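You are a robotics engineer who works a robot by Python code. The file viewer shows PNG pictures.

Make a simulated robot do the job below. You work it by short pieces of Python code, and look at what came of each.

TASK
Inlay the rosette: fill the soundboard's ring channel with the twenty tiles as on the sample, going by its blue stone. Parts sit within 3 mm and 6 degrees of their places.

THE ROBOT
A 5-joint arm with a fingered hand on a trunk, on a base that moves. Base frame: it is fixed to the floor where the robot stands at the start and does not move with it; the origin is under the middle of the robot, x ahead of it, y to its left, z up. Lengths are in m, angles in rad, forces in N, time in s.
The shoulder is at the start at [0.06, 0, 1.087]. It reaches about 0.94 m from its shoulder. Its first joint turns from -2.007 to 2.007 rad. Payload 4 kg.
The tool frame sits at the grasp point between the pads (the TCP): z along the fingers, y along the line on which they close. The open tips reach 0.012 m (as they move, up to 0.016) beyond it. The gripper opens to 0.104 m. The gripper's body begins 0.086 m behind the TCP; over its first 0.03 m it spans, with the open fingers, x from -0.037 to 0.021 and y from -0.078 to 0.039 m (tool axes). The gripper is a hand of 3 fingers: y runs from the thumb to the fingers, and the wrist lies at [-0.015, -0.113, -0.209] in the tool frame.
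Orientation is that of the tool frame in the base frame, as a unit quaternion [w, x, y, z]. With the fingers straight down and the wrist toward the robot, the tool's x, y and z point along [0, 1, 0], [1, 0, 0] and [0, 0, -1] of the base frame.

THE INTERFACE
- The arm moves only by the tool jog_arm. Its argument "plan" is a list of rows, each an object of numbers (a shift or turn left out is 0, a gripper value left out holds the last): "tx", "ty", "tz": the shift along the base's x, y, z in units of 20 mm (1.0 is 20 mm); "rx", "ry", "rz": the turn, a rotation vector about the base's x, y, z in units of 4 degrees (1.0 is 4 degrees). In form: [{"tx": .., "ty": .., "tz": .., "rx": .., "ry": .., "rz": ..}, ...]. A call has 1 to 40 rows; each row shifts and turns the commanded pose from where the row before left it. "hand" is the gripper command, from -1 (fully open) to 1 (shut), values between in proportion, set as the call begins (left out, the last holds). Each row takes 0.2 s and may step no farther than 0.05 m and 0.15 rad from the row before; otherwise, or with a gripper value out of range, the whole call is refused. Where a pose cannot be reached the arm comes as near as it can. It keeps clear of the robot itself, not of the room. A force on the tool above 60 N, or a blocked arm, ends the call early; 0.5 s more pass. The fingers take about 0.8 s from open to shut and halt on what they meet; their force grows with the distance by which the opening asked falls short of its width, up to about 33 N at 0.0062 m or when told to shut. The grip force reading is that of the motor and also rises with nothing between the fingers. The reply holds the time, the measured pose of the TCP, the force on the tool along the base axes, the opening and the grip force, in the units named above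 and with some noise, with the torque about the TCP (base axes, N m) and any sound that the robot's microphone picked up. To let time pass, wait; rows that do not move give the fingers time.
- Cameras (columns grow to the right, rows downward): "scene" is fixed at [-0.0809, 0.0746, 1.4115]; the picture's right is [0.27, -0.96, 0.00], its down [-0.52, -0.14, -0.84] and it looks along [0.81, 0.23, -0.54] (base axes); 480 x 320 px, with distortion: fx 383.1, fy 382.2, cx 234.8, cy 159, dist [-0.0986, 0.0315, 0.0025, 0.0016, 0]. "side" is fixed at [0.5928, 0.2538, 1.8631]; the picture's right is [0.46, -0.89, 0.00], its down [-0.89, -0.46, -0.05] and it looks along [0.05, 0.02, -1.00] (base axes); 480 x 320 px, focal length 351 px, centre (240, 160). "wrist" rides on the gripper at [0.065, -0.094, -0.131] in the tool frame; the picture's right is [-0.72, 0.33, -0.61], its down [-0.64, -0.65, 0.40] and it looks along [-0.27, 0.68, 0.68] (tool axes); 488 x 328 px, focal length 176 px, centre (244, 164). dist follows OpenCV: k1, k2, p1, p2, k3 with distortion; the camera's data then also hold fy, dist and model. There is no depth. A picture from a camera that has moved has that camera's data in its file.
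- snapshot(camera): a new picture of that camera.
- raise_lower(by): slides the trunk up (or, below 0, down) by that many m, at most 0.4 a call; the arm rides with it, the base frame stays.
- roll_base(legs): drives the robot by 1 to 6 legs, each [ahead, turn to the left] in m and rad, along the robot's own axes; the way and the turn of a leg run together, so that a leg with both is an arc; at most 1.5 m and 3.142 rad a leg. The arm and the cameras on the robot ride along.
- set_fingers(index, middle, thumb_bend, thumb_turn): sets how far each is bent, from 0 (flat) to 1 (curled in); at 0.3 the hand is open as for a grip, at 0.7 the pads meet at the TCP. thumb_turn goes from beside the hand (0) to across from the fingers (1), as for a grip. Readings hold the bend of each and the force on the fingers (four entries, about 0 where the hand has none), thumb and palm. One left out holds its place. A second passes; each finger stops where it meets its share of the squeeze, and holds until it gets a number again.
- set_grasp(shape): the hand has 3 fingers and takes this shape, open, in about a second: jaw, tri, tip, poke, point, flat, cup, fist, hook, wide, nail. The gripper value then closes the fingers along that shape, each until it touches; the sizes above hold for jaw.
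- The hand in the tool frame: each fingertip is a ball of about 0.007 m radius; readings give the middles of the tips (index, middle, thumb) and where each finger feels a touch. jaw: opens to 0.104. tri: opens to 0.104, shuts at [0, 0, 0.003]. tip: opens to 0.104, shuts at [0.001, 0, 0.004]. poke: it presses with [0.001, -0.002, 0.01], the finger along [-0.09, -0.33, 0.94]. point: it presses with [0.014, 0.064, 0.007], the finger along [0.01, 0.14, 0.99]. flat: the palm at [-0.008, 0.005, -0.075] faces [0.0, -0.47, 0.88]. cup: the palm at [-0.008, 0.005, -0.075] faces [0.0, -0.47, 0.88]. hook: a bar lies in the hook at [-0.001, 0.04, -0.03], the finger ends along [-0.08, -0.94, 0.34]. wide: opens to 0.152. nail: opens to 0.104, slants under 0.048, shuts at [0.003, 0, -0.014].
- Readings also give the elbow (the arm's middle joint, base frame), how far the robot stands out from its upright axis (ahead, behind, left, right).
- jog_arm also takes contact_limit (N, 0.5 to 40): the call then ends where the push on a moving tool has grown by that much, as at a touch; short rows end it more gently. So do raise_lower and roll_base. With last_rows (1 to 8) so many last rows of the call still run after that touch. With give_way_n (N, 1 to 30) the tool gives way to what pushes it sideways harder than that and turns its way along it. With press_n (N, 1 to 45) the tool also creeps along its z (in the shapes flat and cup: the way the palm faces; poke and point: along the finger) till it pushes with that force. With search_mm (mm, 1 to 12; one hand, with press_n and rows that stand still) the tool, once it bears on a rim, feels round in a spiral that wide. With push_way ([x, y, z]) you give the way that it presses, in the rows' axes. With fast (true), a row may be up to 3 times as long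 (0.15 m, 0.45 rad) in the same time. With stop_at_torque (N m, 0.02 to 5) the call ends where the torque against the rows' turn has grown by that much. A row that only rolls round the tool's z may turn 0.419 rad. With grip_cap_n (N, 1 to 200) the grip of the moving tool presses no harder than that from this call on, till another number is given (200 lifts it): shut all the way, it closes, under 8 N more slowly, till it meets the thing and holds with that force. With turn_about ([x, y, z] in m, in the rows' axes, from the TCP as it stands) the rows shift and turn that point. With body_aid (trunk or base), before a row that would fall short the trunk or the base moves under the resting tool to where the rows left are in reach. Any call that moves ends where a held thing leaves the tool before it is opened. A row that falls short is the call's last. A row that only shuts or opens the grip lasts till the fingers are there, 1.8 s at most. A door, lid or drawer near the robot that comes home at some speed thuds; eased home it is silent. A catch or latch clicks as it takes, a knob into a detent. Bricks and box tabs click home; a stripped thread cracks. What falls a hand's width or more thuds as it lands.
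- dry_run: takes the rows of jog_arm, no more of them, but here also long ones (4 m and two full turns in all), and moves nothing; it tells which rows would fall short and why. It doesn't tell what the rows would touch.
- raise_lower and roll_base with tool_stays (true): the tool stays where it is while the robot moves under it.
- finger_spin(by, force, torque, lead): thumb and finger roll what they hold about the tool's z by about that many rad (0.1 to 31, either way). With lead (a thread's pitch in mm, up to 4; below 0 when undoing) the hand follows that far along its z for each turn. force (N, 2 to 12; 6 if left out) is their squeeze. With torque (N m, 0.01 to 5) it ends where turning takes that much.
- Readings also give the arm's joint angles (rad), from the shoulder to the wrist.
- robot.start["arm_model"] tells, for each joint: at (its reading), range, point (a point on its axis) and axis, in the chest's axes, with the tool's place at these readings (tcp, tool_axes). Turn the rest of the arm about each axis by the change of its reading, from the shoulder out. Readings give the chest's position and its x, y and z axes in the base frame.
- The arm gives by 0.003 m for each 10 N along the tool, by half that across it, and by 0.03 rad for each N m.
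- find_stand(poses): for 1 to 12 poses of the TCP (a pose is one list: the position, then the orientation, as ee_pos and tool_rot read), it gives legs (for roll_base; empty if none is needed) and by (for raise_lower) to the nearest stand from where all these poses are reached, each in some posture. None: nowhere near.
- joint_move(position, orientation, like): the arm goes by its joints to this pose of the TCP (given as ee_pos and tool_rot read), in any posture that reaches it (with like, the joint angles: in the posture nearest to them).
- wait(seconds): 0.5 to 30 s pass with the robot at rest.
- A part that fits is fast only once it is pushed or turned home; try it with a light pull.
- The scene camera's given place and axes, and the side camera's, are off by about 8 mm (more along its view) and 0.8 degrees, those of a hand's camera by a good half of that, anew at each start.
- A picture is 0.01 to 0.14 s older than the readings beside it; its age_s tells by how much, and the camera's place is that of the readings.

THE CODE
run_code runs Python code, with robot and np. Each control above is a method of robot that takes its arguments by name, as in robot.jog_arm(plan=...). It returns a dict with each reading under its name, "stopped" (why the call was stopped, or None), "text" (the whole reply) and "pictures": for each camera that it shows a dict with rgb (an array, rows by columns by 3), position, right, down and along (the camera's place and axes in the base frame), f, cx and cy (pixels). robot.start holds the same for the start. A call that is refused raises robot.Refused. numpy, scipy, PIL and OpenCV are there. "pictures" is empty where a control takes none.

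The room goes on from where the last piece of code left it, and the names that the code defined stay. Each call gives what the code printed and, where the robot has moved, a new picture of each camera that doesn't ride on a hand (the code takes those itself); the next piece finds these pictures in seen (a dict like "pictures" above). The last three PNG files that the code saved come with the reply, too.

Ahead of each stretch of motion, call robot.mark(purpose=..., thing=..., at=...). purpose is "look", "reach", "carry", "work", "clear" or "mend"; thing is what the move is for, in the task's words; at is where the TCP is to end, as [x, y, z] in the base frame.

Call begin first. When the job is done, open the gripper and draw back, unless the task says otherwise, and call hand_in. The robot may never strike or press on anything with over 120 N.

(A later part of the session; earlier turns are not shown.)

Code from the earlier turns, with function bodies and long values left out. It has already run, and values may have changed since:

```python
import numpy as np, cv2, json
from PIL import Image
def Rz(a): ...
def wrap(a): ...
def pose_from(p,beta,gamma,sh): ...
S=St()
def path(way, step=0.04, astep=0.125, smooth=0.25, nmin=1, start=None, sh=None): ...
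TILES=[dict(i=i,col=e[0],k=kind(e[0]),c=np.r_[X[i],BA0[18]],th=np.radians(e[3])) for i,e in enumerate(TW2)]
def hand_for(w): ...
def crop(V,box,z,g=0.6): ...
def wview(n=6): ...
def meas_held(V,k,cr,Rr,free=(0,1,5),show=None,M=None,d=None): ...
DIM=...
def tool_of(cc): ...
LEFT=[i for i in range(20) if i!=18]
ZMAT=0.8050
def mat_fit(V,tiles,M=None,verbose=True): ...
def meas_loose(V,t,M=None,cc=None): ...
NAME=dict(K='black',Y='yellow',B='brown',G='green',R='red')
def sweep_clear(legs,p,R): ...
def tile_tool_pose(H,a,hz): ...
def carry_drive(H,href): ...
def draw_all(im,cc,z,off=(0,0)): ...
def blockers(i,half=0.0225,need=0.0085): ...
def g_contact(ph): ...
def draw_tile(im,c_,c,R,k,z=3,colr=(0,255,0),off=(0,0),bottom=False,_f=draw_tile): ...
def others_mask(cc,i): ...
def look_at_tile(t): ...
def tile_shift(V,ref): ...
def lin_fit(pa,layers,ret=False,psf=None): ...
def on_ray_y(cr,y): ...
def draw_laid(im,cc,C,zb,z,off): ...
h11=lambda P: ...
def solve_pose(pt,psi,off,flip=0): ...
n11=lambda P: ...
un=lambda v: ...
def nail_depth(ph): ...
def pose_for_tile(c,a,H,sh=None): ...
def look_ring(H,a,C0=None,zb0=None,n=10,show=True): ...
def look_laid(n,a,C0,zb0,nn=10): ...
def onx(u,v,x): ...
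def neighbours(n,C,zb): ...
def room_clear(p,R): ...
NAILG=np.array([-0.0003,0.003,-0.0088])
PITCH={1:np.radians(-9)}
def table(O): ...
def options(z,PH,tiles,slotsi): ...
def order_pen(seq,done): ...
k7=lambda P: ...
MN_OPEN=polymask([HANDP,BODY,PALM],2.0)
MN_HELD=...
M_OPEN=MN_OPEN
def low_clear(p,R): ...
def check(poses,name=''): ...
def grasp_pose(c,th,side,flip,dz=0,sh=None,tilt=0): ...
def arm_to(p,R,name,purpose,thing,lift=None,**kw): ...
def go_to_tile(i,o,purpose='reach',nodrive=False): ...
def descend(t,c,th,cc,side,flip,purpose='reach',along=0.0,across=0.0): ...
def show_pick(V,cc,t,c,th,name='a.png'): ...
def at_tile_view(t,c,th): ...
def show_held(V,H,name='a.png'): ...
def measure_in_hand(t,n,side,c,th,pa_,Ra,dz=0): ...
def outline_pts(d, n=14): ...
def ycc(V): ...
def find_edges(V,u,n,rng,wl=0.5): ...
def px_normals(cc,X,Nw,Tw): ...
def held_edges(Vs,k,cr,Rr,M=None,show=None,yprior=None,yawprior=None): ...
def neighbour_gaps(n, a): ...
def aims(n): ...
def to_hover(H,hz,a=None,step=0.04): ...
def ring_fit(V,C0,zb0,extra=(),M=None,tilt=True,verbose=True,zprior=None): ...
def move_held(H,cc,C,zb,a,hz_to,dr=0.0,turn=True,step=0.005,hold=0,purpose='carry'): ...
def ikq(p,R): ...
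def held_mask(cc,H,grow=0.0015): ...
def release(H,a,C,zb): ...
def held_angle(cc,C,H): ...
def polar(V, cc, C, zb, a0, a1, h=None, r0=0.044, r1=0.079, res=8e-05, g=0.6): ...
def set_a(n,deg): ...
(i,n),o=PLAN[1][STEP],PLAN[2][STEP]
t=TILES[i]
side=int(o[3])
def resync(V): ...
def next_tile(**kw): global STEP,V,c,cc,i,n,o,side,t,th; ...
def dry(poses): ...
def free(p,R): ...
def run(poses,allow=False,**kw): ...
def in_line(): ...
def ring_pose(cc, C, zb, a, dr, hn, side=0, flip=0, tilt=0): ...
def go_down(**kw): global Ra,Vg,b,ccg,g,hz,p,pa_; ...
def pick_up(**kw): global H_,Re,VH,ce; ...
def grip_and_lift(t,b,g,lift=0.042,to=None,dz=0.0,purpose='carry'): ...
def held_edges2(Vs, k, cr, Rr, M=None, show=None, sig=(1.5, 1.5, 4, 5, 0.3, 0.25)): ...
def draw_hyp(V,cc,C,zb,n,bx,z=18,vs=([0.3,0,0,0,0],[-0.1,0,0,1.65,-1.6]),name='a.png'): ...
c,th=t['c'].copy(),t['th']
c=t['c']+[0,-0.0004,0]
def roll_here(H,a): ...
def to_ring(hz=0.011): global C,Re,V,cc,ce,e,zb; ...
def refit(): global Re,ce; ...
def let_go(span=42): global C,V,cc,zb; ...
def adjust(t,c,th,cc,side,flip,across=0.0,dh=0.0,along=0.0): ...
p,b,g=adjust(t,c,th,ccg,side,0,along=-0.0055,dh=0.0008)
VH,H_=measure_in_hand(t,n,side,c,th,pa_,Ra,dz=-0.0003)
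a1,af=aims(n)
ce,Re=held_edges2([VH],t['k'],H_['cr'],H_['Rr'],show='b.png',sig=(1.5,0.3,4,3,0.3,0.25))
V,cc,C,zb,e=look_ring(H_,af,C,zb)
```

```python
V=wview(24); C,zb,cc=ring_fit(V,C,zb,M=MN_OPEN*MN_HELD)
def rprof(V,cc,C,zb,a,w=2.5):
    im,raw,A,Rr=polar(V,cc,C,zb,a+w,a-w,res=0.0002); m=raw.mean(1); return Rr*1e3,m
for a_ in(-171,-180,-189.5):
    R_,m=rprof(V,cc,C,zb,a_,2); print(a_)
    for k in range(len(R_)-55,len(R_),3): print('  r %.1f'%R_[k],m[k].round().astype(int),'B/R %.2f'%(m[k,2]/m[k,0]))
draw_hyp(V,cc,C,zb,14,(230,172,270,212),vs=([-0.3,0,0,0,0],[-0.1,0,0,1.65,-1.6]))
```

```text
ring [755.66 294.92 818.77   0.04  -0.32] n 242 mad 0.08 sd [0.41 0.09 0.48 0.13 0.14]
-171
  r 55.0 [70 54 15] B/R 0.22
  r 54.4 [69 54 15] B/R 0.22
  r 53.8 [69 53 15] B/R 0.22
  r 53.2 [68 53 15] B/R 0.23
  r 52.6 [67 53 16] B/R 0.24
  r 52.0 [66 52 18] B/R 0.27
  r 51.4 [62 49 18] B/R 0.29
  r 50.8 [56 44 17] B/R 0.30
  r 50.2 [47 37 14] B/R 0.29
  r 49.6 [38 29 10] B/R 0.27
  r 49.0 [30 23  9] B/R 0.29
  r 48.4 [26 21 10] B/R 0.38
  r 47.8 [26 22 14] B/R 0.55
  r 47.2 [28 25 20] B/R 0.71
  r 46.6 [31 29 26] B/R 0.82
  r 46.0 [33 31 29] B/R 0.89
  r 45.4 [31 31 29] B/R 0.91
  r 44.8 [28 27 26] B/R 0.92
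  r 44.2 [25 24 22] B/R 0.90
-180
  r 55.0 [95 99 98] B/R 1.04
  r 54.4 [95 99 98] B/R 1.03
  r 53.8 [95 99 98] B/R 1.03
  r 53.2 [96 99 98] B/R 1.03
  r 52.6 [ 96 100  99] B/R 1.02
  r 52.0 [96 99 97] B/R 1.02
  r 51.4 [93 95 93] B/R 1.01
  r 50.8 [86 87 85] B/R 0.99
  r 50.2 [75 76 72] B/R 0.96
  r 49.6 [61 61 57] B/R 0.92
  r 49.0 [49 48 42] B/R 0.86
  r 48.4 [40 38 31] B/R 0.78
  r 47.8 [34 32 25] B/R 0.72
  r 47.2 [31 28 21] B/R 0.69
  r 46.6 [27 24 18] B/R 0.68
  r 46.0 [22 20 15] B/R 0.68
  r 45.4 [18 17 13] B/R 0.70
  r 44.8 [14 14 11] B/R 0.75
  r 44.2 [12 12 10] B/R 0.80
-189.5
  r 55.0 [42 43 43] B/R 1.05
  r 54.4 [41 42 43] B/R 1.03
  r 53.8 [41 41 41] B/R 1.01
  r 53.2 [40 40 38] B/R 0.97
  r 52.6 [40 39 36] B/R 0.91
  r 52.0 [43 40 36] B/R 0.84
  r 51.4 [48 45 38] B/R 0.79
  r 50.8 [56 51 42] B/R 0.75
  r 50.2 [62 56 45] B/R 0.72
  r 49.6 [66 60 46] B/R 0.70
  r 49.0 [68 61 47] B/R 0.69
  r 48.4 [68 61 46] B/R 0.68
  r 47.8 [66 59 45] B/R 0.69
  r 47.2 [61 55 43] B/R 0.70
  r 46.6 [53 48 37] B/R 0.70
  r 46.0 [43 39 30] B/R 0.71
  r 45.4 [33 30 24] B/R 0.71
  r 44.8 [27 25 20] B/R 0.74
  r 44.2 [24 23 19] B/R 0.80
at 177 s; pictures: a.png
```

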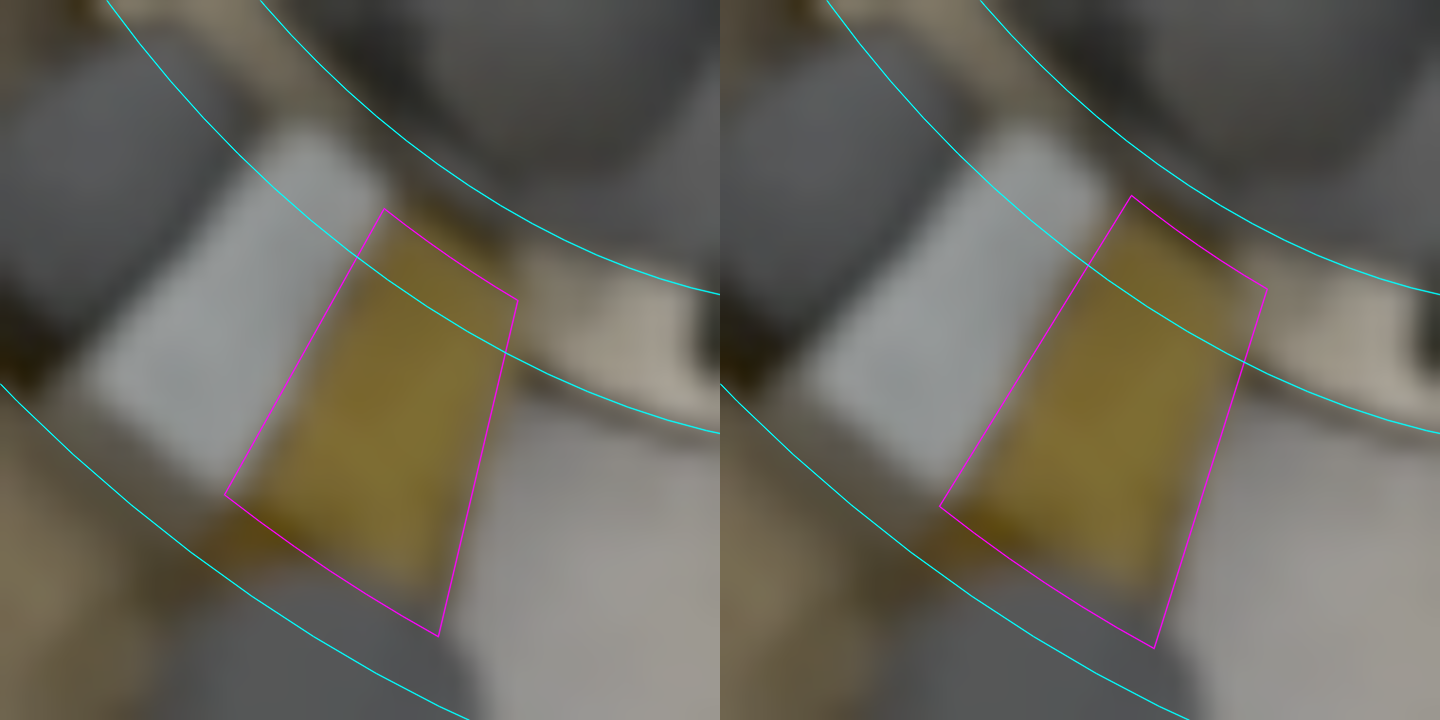

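```python
set_a(14,-170.9); set_a(15,-189.3)
t_=TILES[11]; print(t_['c'],(0.602-t_['c'][0])/np.cos(t_['th']))
next_tile()
```

```text
[0.572  0.3285 0.809 ] 0.034103207658401705
tile 11 K slot 1 [-62. -10.   3.] [0. 0. 0. 0. 0.] h now -64.9
legs [[0.027, 0.058]] end [0.0893 0.0691] -62.2 clear 0.036 margin 0.13 cost 1.9
pre-drive pose [0.5708 0.3238 0.8432] hand clearance 0.139
reach rows 5 room 0.144 low 0.049 joint margin 0.13
drove: off by mm [-1.5 -1.7] deg 0.04 stopped None
mat: shift [0.47 1.71 0.96] turn [-0.11 -0.01 -0.01] ncc 0.79 n 21209
tile moved [ 0.4 -0.6  0. ] 4.4 arm off [1.7 2.  0.8]
h -61.9
at 180 s; pictures: scene, side, a.png
```

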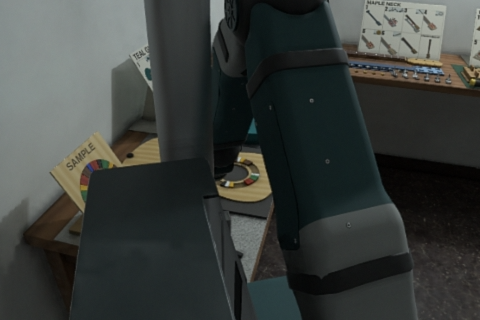

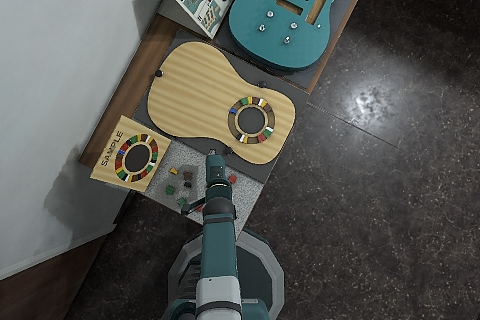

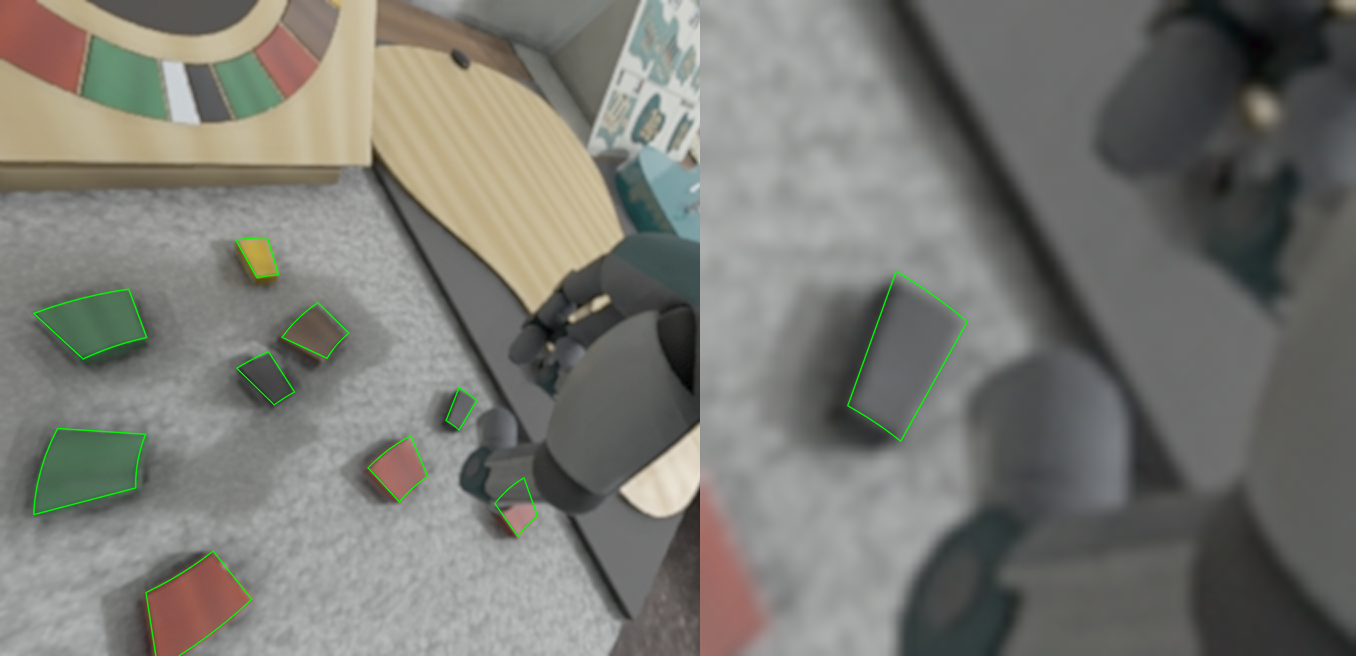

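```python
th=t['th']+wrap(th-t['th'])*.5
P2,_=outline_pts(DIM['W']); W2=P2@Rz(TILES[10]['th'])[:2,:2].T+TILES[10]['c'][:2]; L=(W2-c[:2])@Rz(th)[:2,:2]*1e3
print(L[np.argsort(-L[:,0])][::3].round(1).tolist())
cj,thj=meas_loose(V,TILES[10],M_OPEN*others_mask(cc,10),cc); print(((cj-TILES[10]['c'])*1e3).round(2),np.degrees(wrap(thj-TILES[10]['th'])))
```

```text
[[-28.5, 16.7], [-29.9, 14.5], [-31.4, 12.4], [-32.8, 10.3], [-34.3, 8.2], [-35.8, 6.0], [-37.2, 3.9], [-38.8, 24.1], [-41.8, 25.4], [-43.6, 3.4], [-46.3, 27.0], [-48.3, 5.6], [-50.0, 25.1], [-51.0, 21.4], [-51.7, 18.9], [-52.6, 15.2], [-53.3, 12.7]]
[ 0.06 -0.23  0.  ] 1.8953090083628077
at 180 s; pictures: none, as the robot has not moved
```

```python
def descend(t,c,th,cc,side,flip,purpose='reach',along=0.0,across=0.0,dh=0.0,**kw):
    pa_,Ra=tool_of(cc); off=S.cp-pa_; tilt=PITCH.get(t['i'],0)
    psi_c=np.arctan2(S.cR[1,1],S.cR[0,1])+wrap(th+side*np.pi-np.arctan2(Ra[1,1],Ra[0,1]))
    u=np.array([np.cos(psi_c),np.sin(psi_c),0])
    p,R,b,g,ph=grasp_pose(c+off+across*np.array([-u[1],u[0],0])+along*u,psi_c,0,flip,dz=off[2]+dh,tilt=tilt)
    poses=path([(p+[0,0,0.016],b,g),(p,b,g)],step=0.014,smooth=0.25); check(poses,'down')
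    robot.mark(purpose=purpose,thing=NAME[t['col']]+' tile',at=p.tolist())
    r=run(poses,**kw); print('at tile: lean %.1f'%np.degrees(ph),'F',S.F,r['finger forces'],r.get('touch')); return p,b,g
PITCH[11]=np.radians(1)
go_down(along=-0.001,dh=0.0003,hand=hand_for(0.0255))
```

```text
down rows 5 room 0.131 low 0.017 joint margin 0.14
at tile: lean 2.3 F [-1.7 -1.2  6. ] [5.1, 0.0, 0.0, 0.0, 0.0, 0.0] [[-0.0004, 0.0363, -0.0116], None, None]
mat: shift [ 0.49  0.77 -0.1 ] turn [-0.04  0.06 -0.04] ncc 0.70 n 18883
tile from pinch: along 0.5 across 1.3 mm, yaw 0.1; nails over mat 5.22 mm
at 182 s; pictures: scene, side, a.png
```

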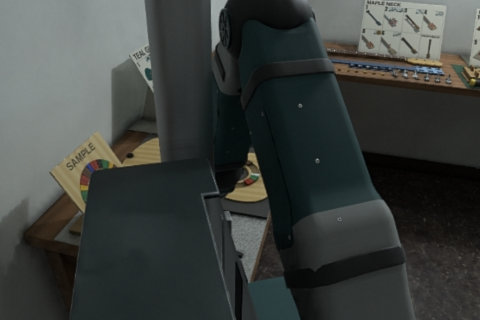

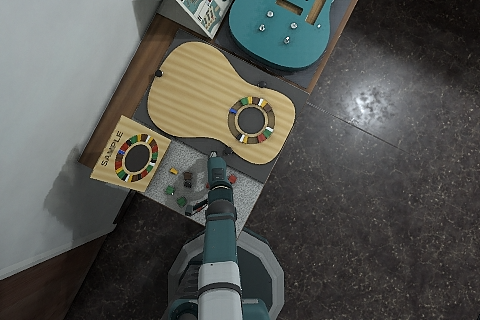

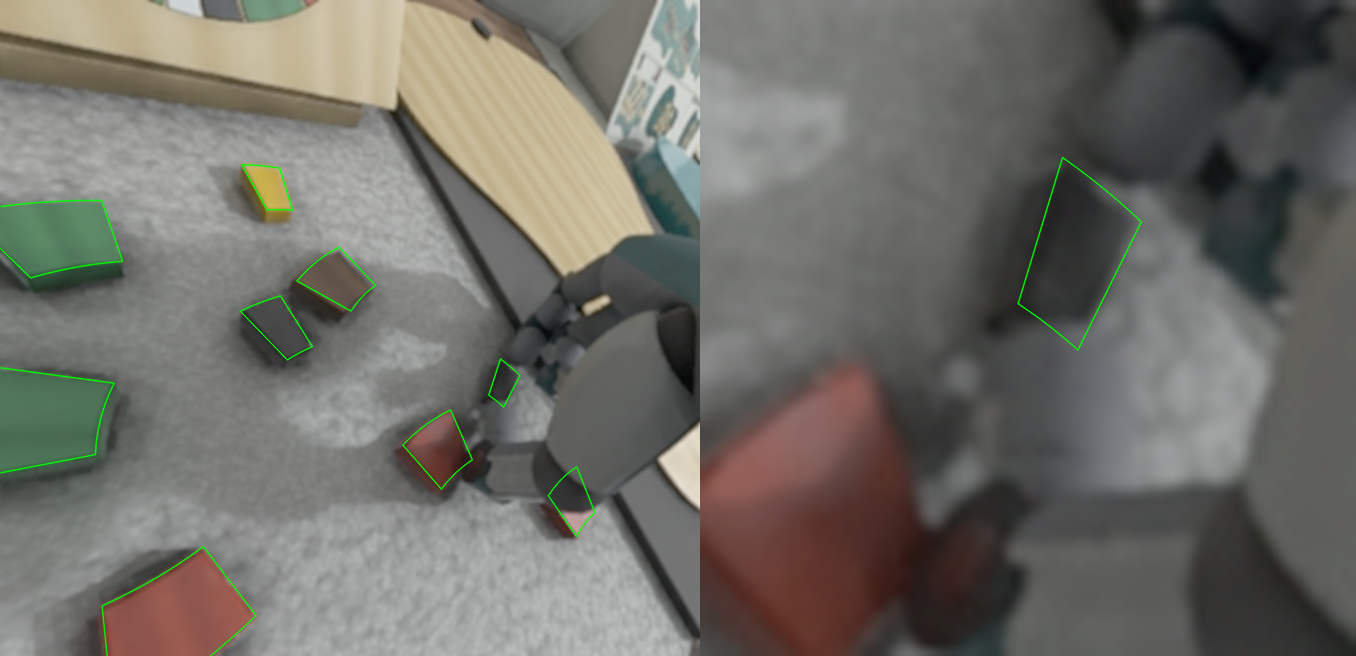

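```python
u=np.array([np.cos(th),np.sin(th),0]); p=S.cp+np.array([-u[1],u[0],0])*0.0011-u*0.0012+[0,0,0.0014]
R,_=pose_from(p,b,g,S.sh)
r=run([(p,R)]*2,hand=1,grip_cap_n=5); print(S.F,r['finger forces'],r['fingertips'][::2],r.get('touch'))
Vq=wview(8); ccq,ncc=mat_fit(Vq,LEFT); pa_,Ra=tool_of(ccq); print((pa_+Ra@NAILG)[2]-ZMAT)
im=crop(Vq,(205,160,287,242),8); draw_tile(im,ccq,c,Rz(th),t['k'],8,off=(205,160)); Image.fromarray(im).save('a.png')
```

```text
[0.  0.  1.9] [5.0, 0.0, 0.0, 0.0, 4.8, 0.0] [[0.0024, 0.0144, -0.0143], [0.003, -0.0172, -0.0147]] [[-0.0001, 0.0101, -0.0089], None, [-0.0007, -0.011, -0.0074]]
mat: shift [-0.17  0.81 -0.5 ] turn [-0.1   0.02  0.03] ncc 0.71 n 19340
0.005719256099773085
at 183 s; pictures: scene, side, a.png
```

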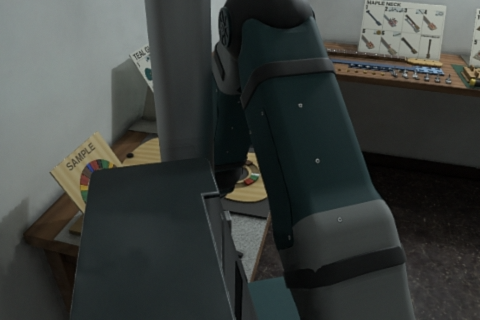

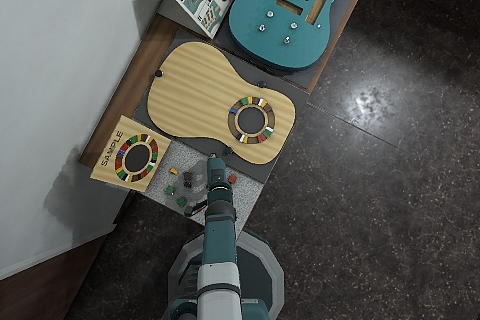

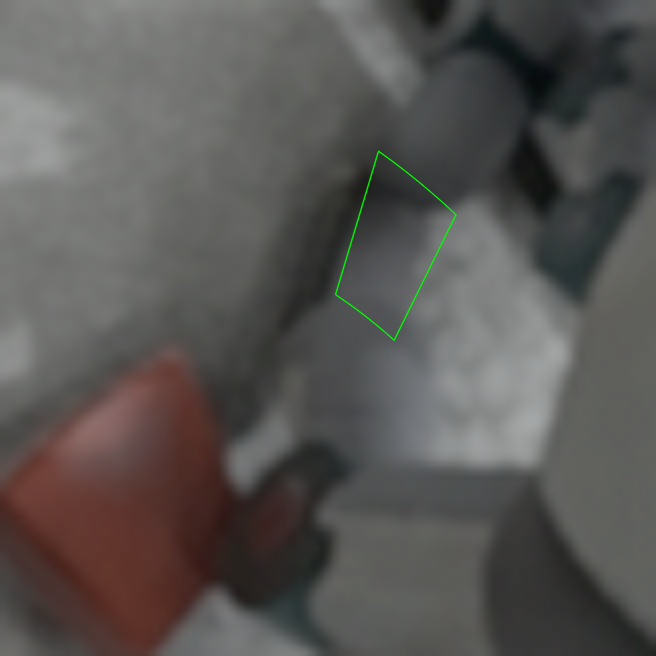

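```python
def lift_now(lift=0.042,dz=0):
    global VH,H_,ce,Re
    top=S.cp+[0,0,lift]; poses=path([(top,b,g)],step=0.014); check(poses,'lift'); robot.mark(purpose='carry',thing=NAME[t['col']]+' tile',at=top.tolist())
    r=run(poses); print(S.F,r['finger forces'],r['fingertips'][::2],r.get('touch')); LEFT.remove(t['i'])
    VH,H_=measure_in_hand(t,n,side,c,th,pa_,Ra,dz=dz)
    ce,Re=held_edges2([VH],t['k'],H_['cr'],H_['Rr'],show='a.png',sig=(1.5,0.3 if t['k']=='N' else 1.2,4,3,0.3,0.25))
lift_now(dz=-0.0002)
```

```text
lift rows 5 room 0.130 low 0.025 joint margin 0.13
[-0.2 -0.2  0.4] [4.3, 0.0, 0.1, 0.1, 4.5, 0.0] [[0.0024, 0.0144, -0.0143], [0.003, -0.0172, -0.0147]] [[-0.0013, 0.0102, -0.0082], None, [-0.0012, -0.0114, -0.0078]]
in hand: before [-0.9  6.3 -7.4] fit [ 0.83  1.97 -7.28] yaw change 11.8 sd [0.19 0.07 0.12] yaw to pinch 11.9
edges2: n 19 c [ 1.09  2.73 -7.23] yaw -7.0 roll -0.4 grow -0.33 px sd [1.89 0.28 2.4  4.   0.37 0.22] rms 0.17
at 185 s; pictures: scene, side, b.png, a.png
```

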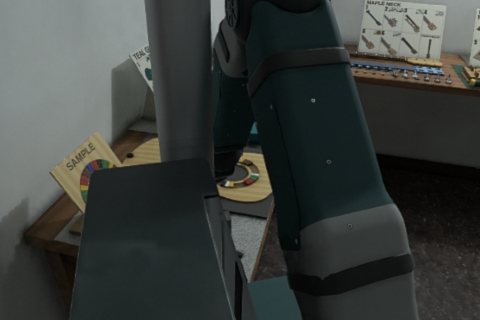

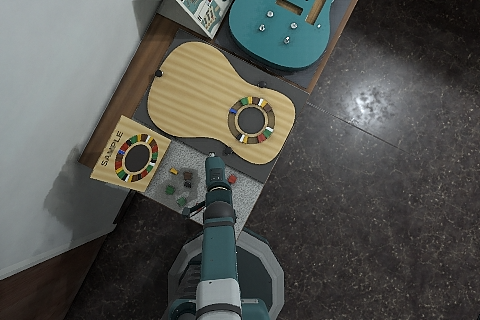

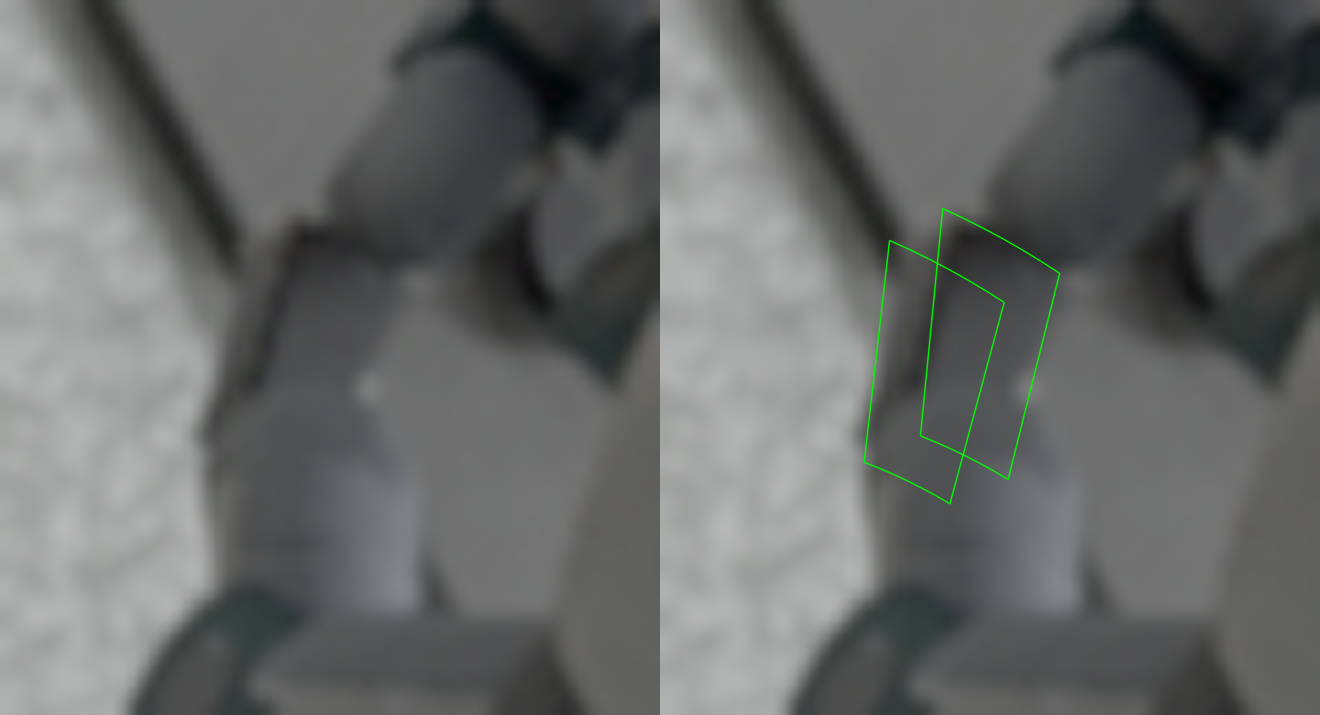

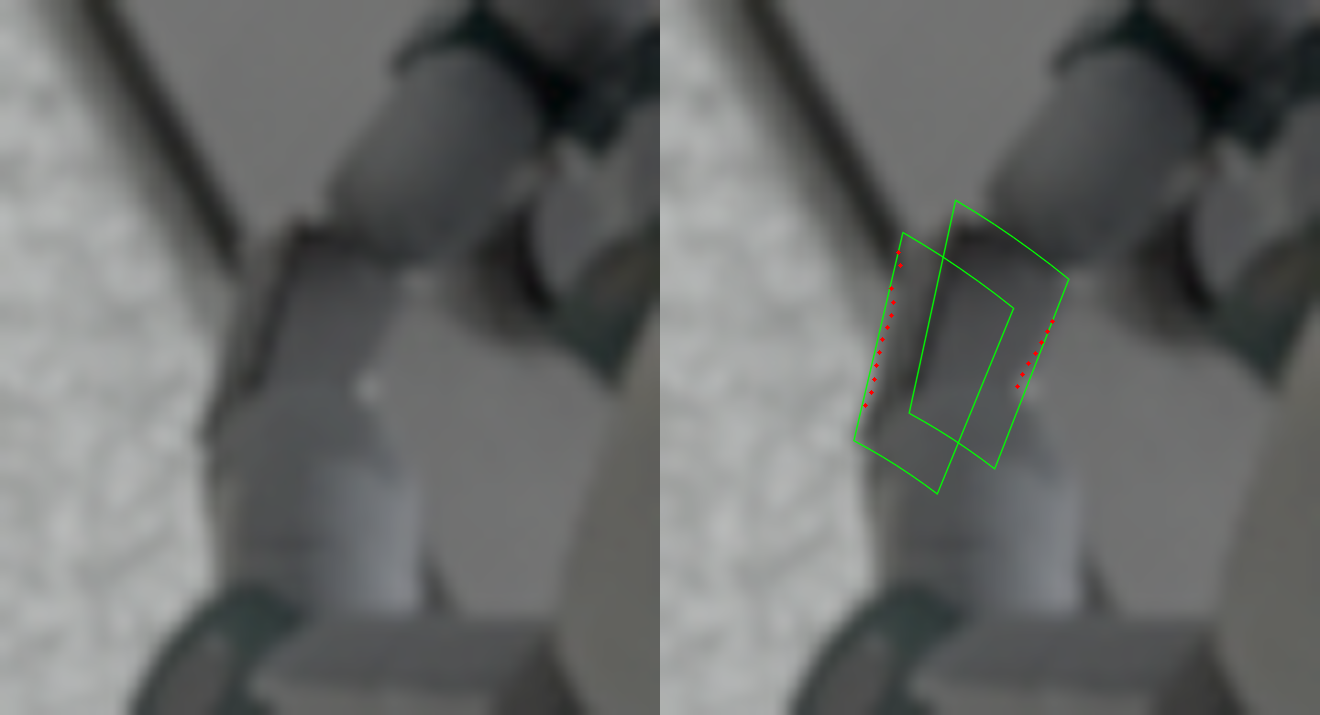

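```python
H_['Rr']=Re@Rz(np.radians(-2)); H_['cr']=np.array([0.0007,0.0016,-0.0073])
a1,af=aims(n); print(np.degrees([a1,af])); resync(VH)
carry_drive(H_,np.degrees(o[1])); VH2=wview(10); resync(VH2)
o2=meas_held(VH2,t['k'],H_['cr'],H_['Rr']); print(o2[0]*1e3,np.degrees(o2[2][2]/10),o2[3]); show_held(VH2,dict(H_,cr=o2[0],Rr=o2[1]),'b.png')
ce,Re=held_edges2([VH2],t['k'],H_['cr'],H_['Rr'],show='a.png',sig=(1.5,0.3,4,3,0.3,0.25))
```

```text
[61.9758 60.5829]
legs [[0.46, 0.832]] end [ 0.4382 -0.2099] -14.5 clear 0.033 margin 0.46 cost 0.6
h -13.081469170174973 hand clearance 0.1335716650923823
drove: off by mm [ 4.  -3.7] deg -0.09 stopped None
[4.3, 0.0, 0.0, 0.1, 4.3, 0.0] [[0.0024, 0.0144, -0.0143], [-0.0087, -0.0024, -0.0556], [0.003, -0.0172, -0.0147]]
[ 0.2327  4.0973 -7.3753] -1.7583032289132678 [0.1248 0.0344 0.0656]
edges2: n 21 c [ 0.72  2.07 -7.31] yaw -0.7 roll -0.5 grow -0.35 px sd [1.91 0.21 1.35 4.01 0.36 0.2 ] rms 0.09
at 188 s; pictures: scene, side, b.png, a.png
```

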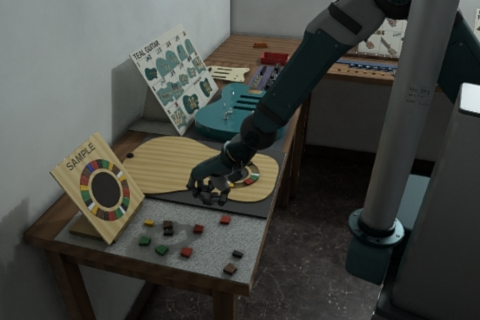

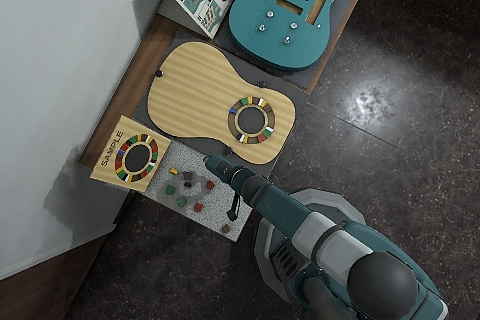

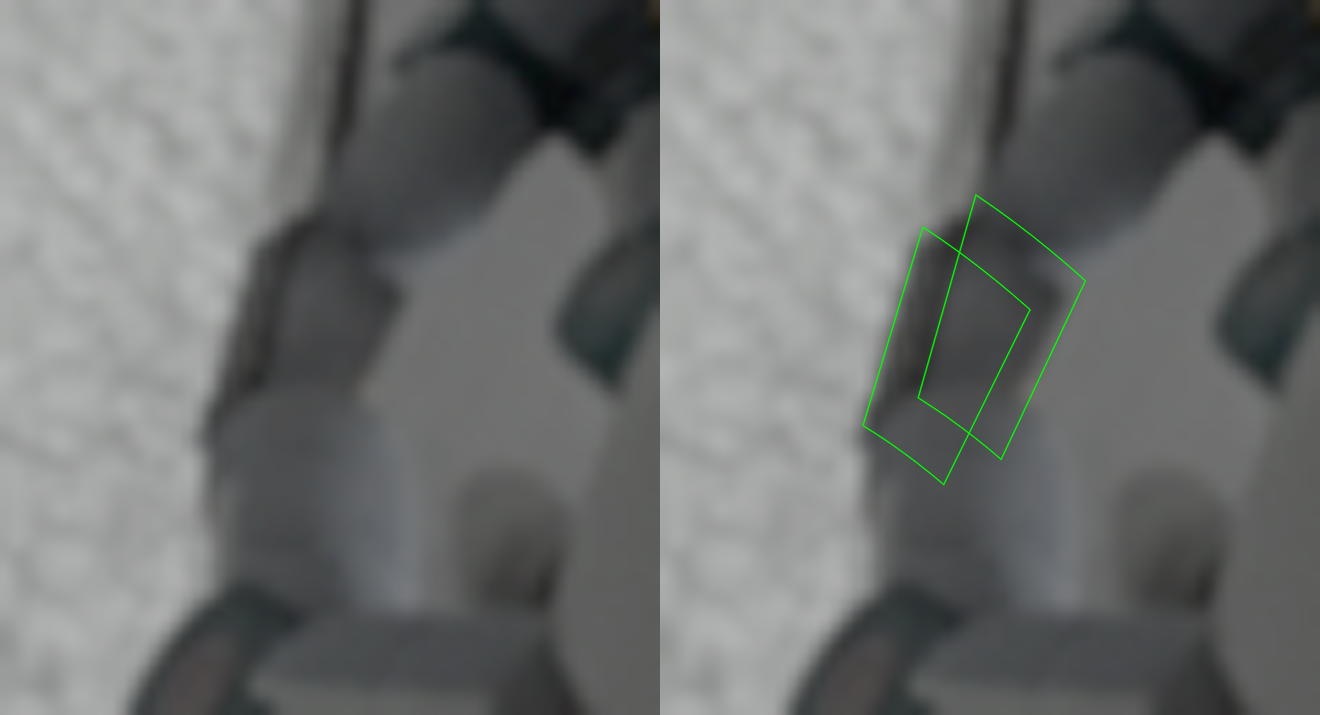

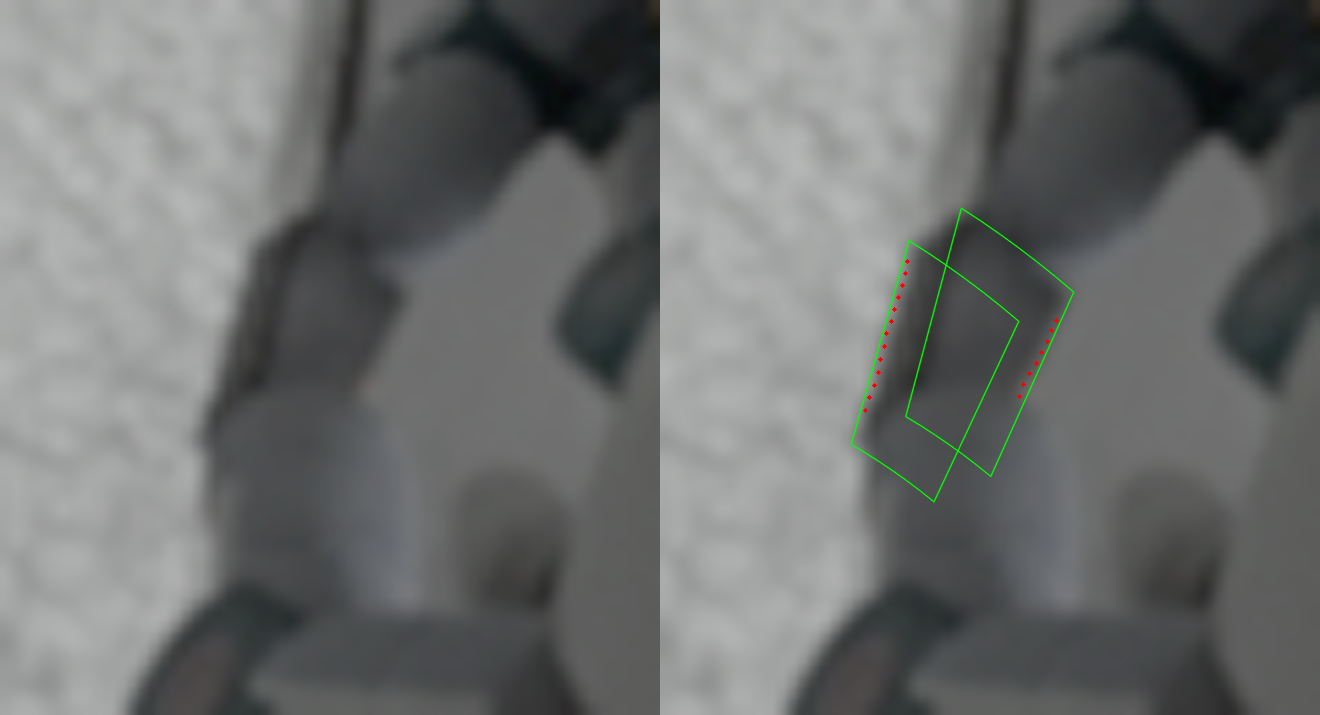

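```python
H_['cr'],H_['Rr']=ce,Re; H_['cr'][1]=0.0018
to_ring(0.012)
```

```text
tile roll -1.6 deg
carry rows 7 room 0.087 low 0.043 joint margin 0.17
[4.2, 0.0, 0.0, 0.0, 4.1, 0.2] [[0.0024, 0.0144, -0.0143], [0.002, -0.0181, -0.015]] [[-0.0007, 0.0105, -0.0088], None, [-0.0014, -0.0106, -0.0081]]
ring [755.64 297.51 819.03  -0.13   0.48] n 297 mad 0.089 sd [0.03 0.05 0.14 0.12 0.17]
tile off: radial 0.55 tang -1.82 mm, yaw -0.2 deg, bottom over board 13.40 mm, tilt [-0.7 -1.1]
edges2: n 14 c [ 0.66  2.45 -7.38] yaw 1.9 roll -0.2 grow -0.41 px sd [2.04 0.24 2.4  3.98 0.37 0.22] rms 0.10
at 190 s; pictures: scene, side, a.png, b.png
```

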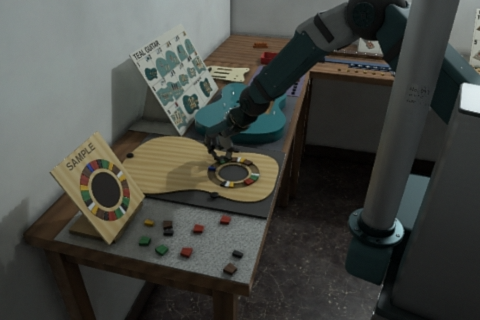

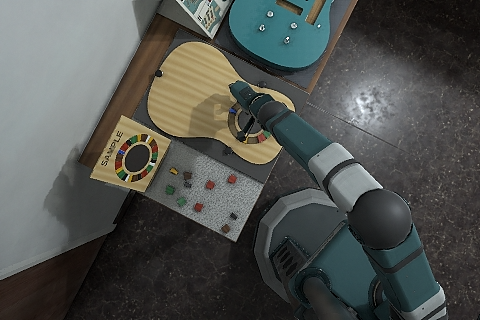

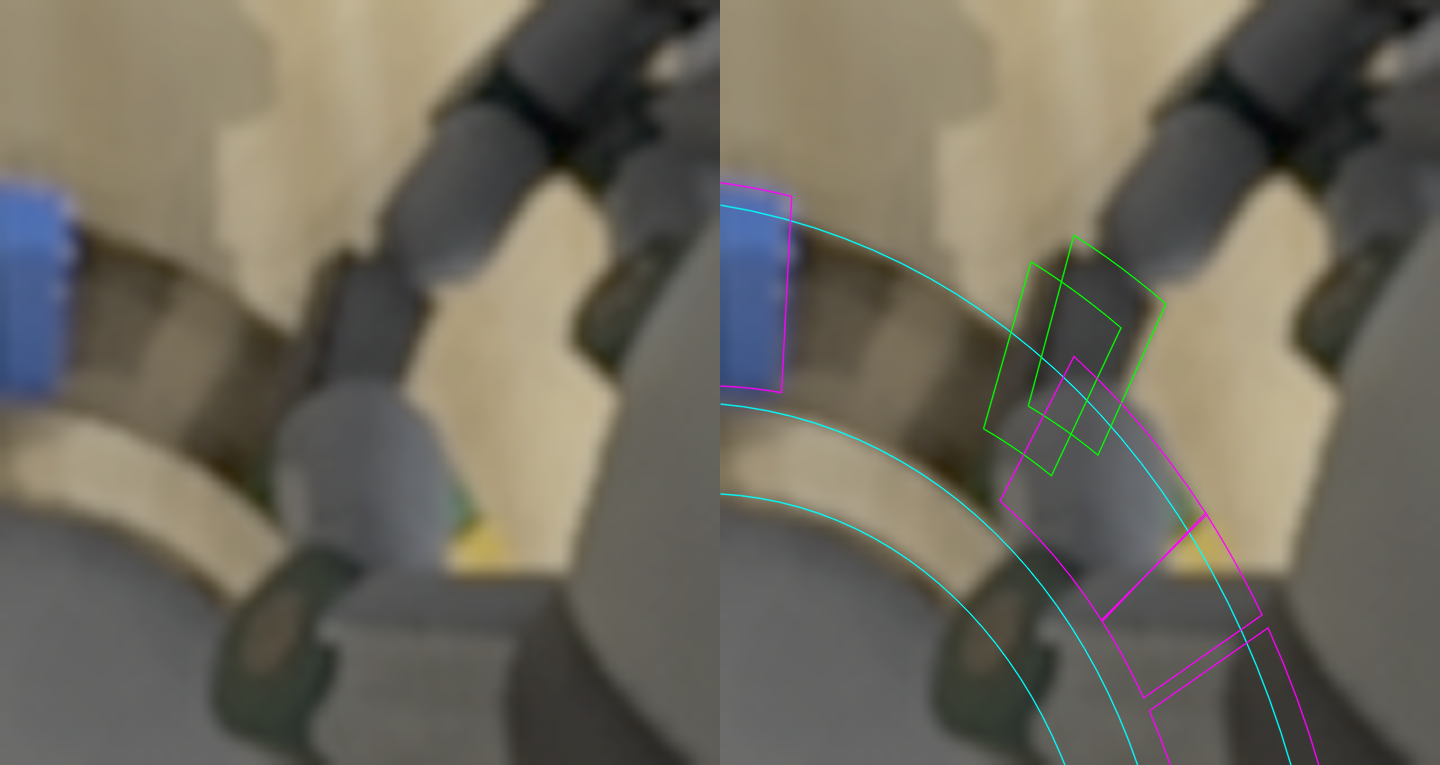

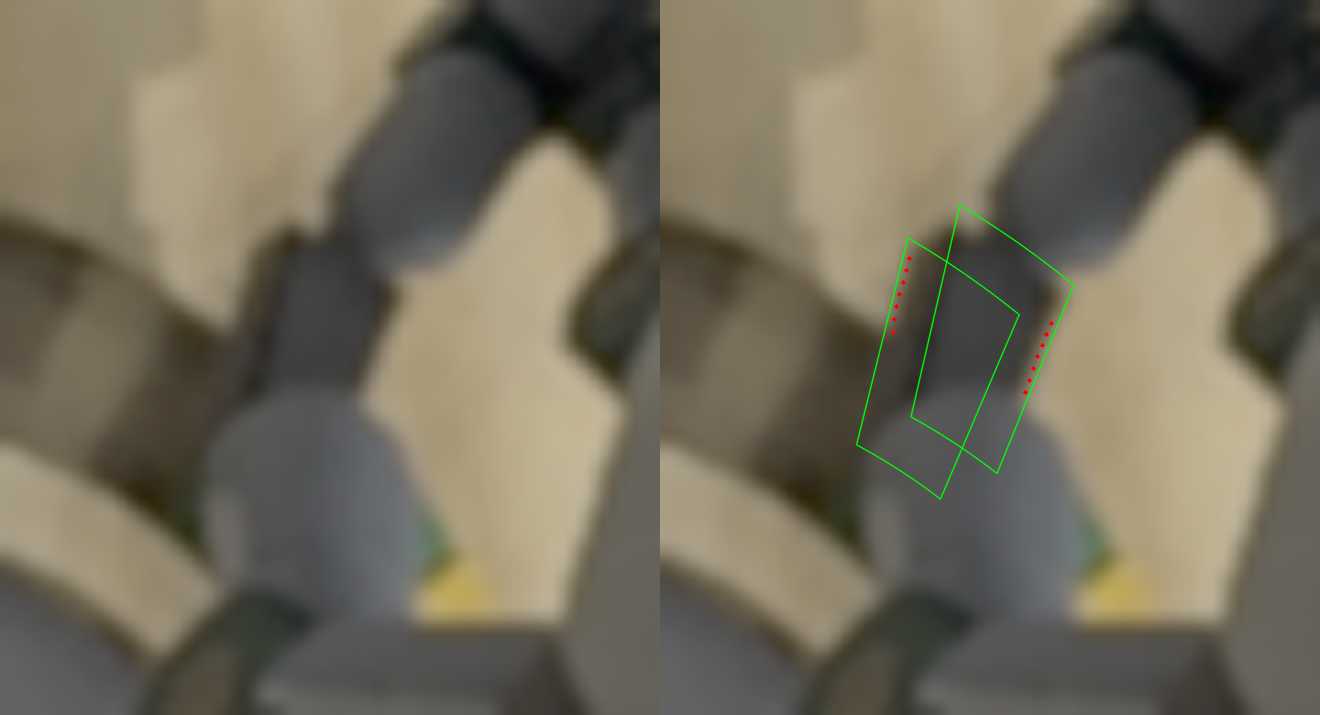

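```python
H_['cr'][:2]=[0.0006,0.0014]; H_['Rr']=H_['Rr']@Rz(np.radians(1.5))
move_held(H_,cc,C,zb,a1,0.0015); V,cc,C,zb,e=look_ring(H_,af,C,zb)
```

```text
tile off: radial 0.15 tang -1.93 mm, yaw 1.3 deg, bottom over board 13.41 mm, tilt [-0.7 -1.1]
moved 4 rows; F [-0.2 -0.2 -0.8] [4.2, 0.1, 0.0, 0.1, 4.2, 0.0] [[0.0024, 0.0144, -0.0143], [0.002, -0.0181, -0.015]] [[-0.0007, 0.0102, -0.008], None, [-0.002, -0.0112, -0.009]]
ring [755.91 297.27 817.76  -0.09   0.16] n 262 mad 0.101 sd [0.04 0.04 0.14 0.11 0.17]
tile off: radial 0.06 tang 1.65 mm, yaw 1.5 deg, bottom over board 1.24 mm, tilt [-0.3 -0.4]
at 192 s; pictures: scene, side, a.png
```

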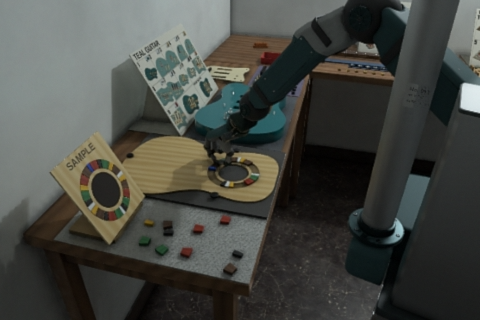

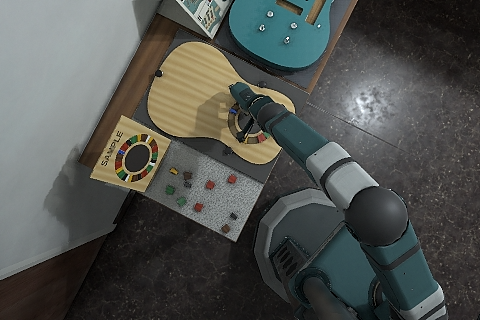

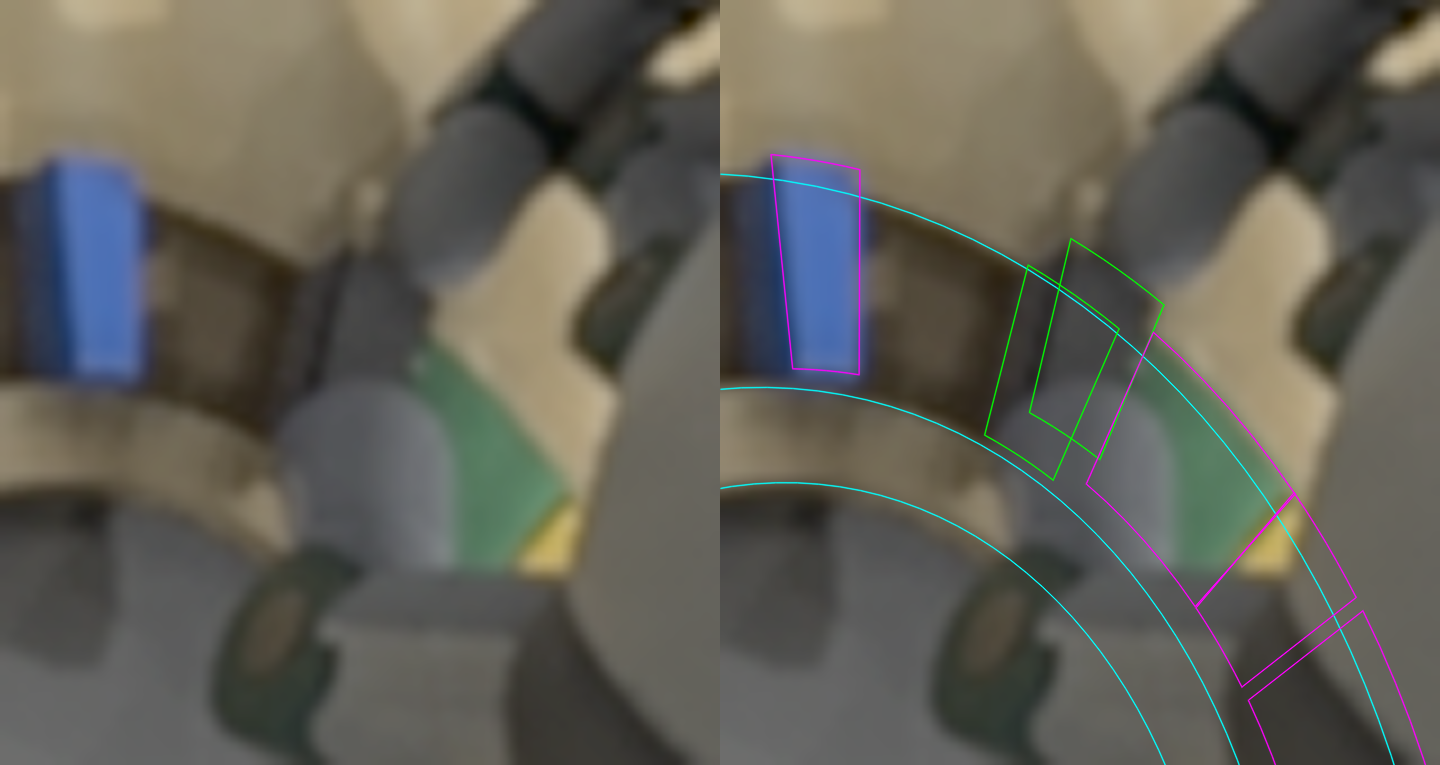

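```python
af=np.radians(59.8)
move_held(H_,cc,C,zb,af,-0.002); V,cc,C,zb,e=look_ring(H_,af,C,zb)
```

```text
tile off: radial 0.03 tang 2.50 mm, yaw 2.3 deg, bottom over board 1.24 mm, tilt [-0.3 -0.4]
moved 3 rows; F [-0.1 -1.1  0.2] [4.3, 0.1, 0.0, 0.0, 4.7, 0.1] [[0.0024, 0.0144, -0.0143], [0.002, -0.0181, -0.015]] [[-0.0006, 0.0102, -0.008], None, [-0.0016, -0.011, -0.0083]]
ring [756.97 298.36 818.93  -0.09   0.41] n 255 mad 0.098 sd [0.04 0.04 0.14 0.11 0.16]
tile off: radial 0.38 tang 0.13 mm, yaw -0.1 deg, bottom over board -1.93 mm, tilt [-0.5  1.2]
at 193 s; pictures: scene, side, a.png
```

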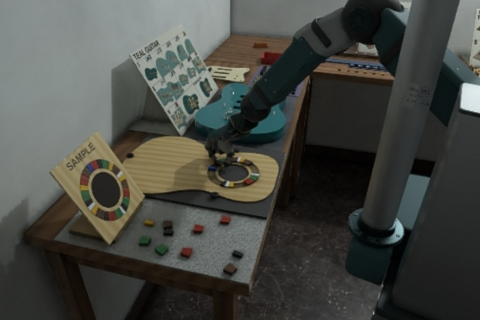

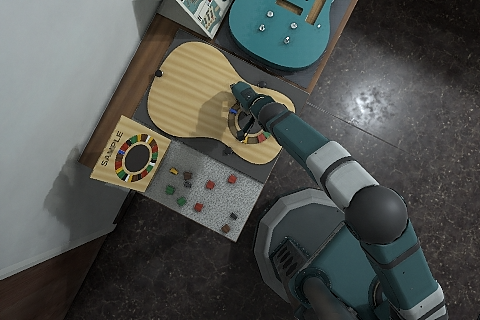

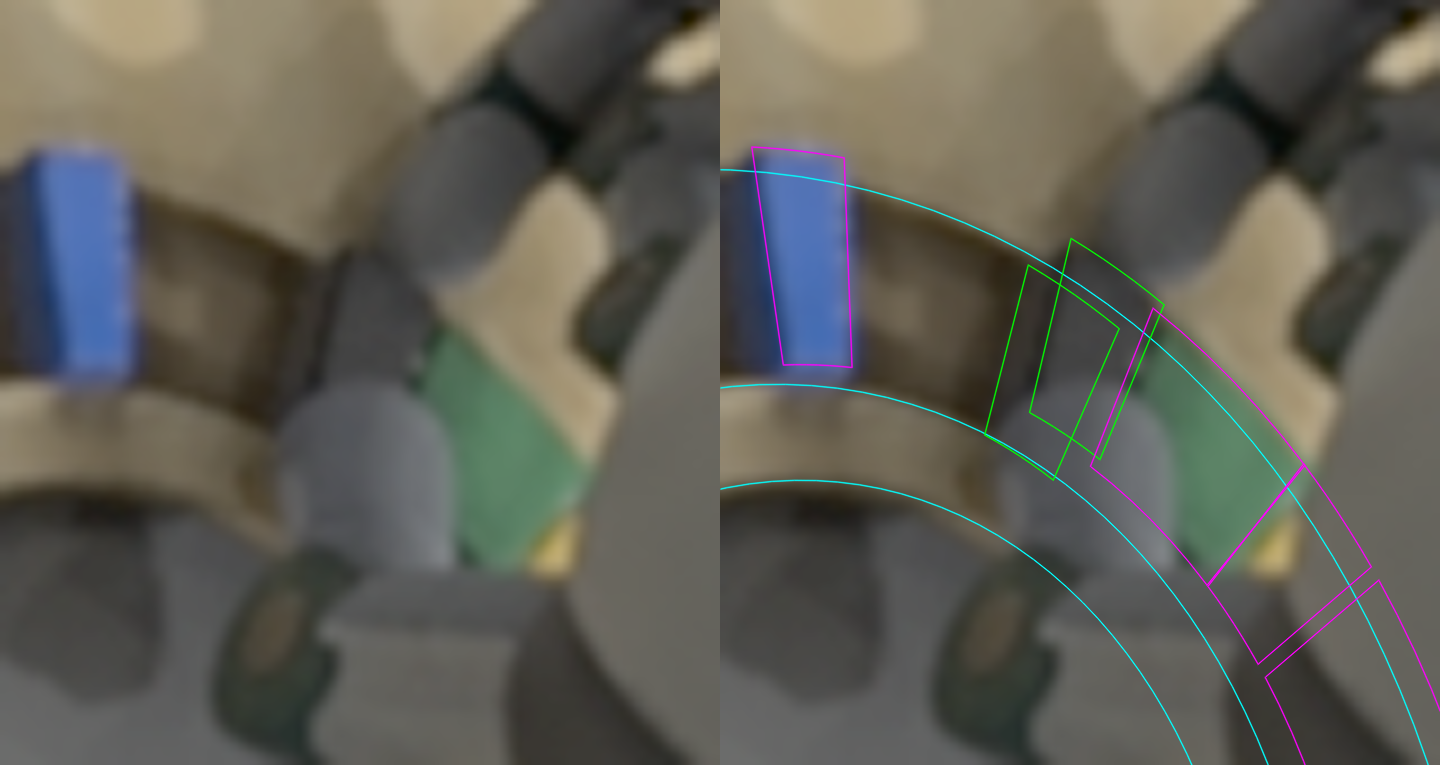

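```python
let_go()
```

```text
opened [-0.3 -0.2  0.4] [0.1, 0.0, 0.0, 0.0, 0.1, 0.1]
ring [756.88 298.44 818.96  -0.08   0.42] n 254 mad 0.092 sd [0.04 0.04 0.14 0.11 0.16]
laid at 59.9 (nominal 60.6)
at 194 s; pictures: scene, side, a.png, b.png
```

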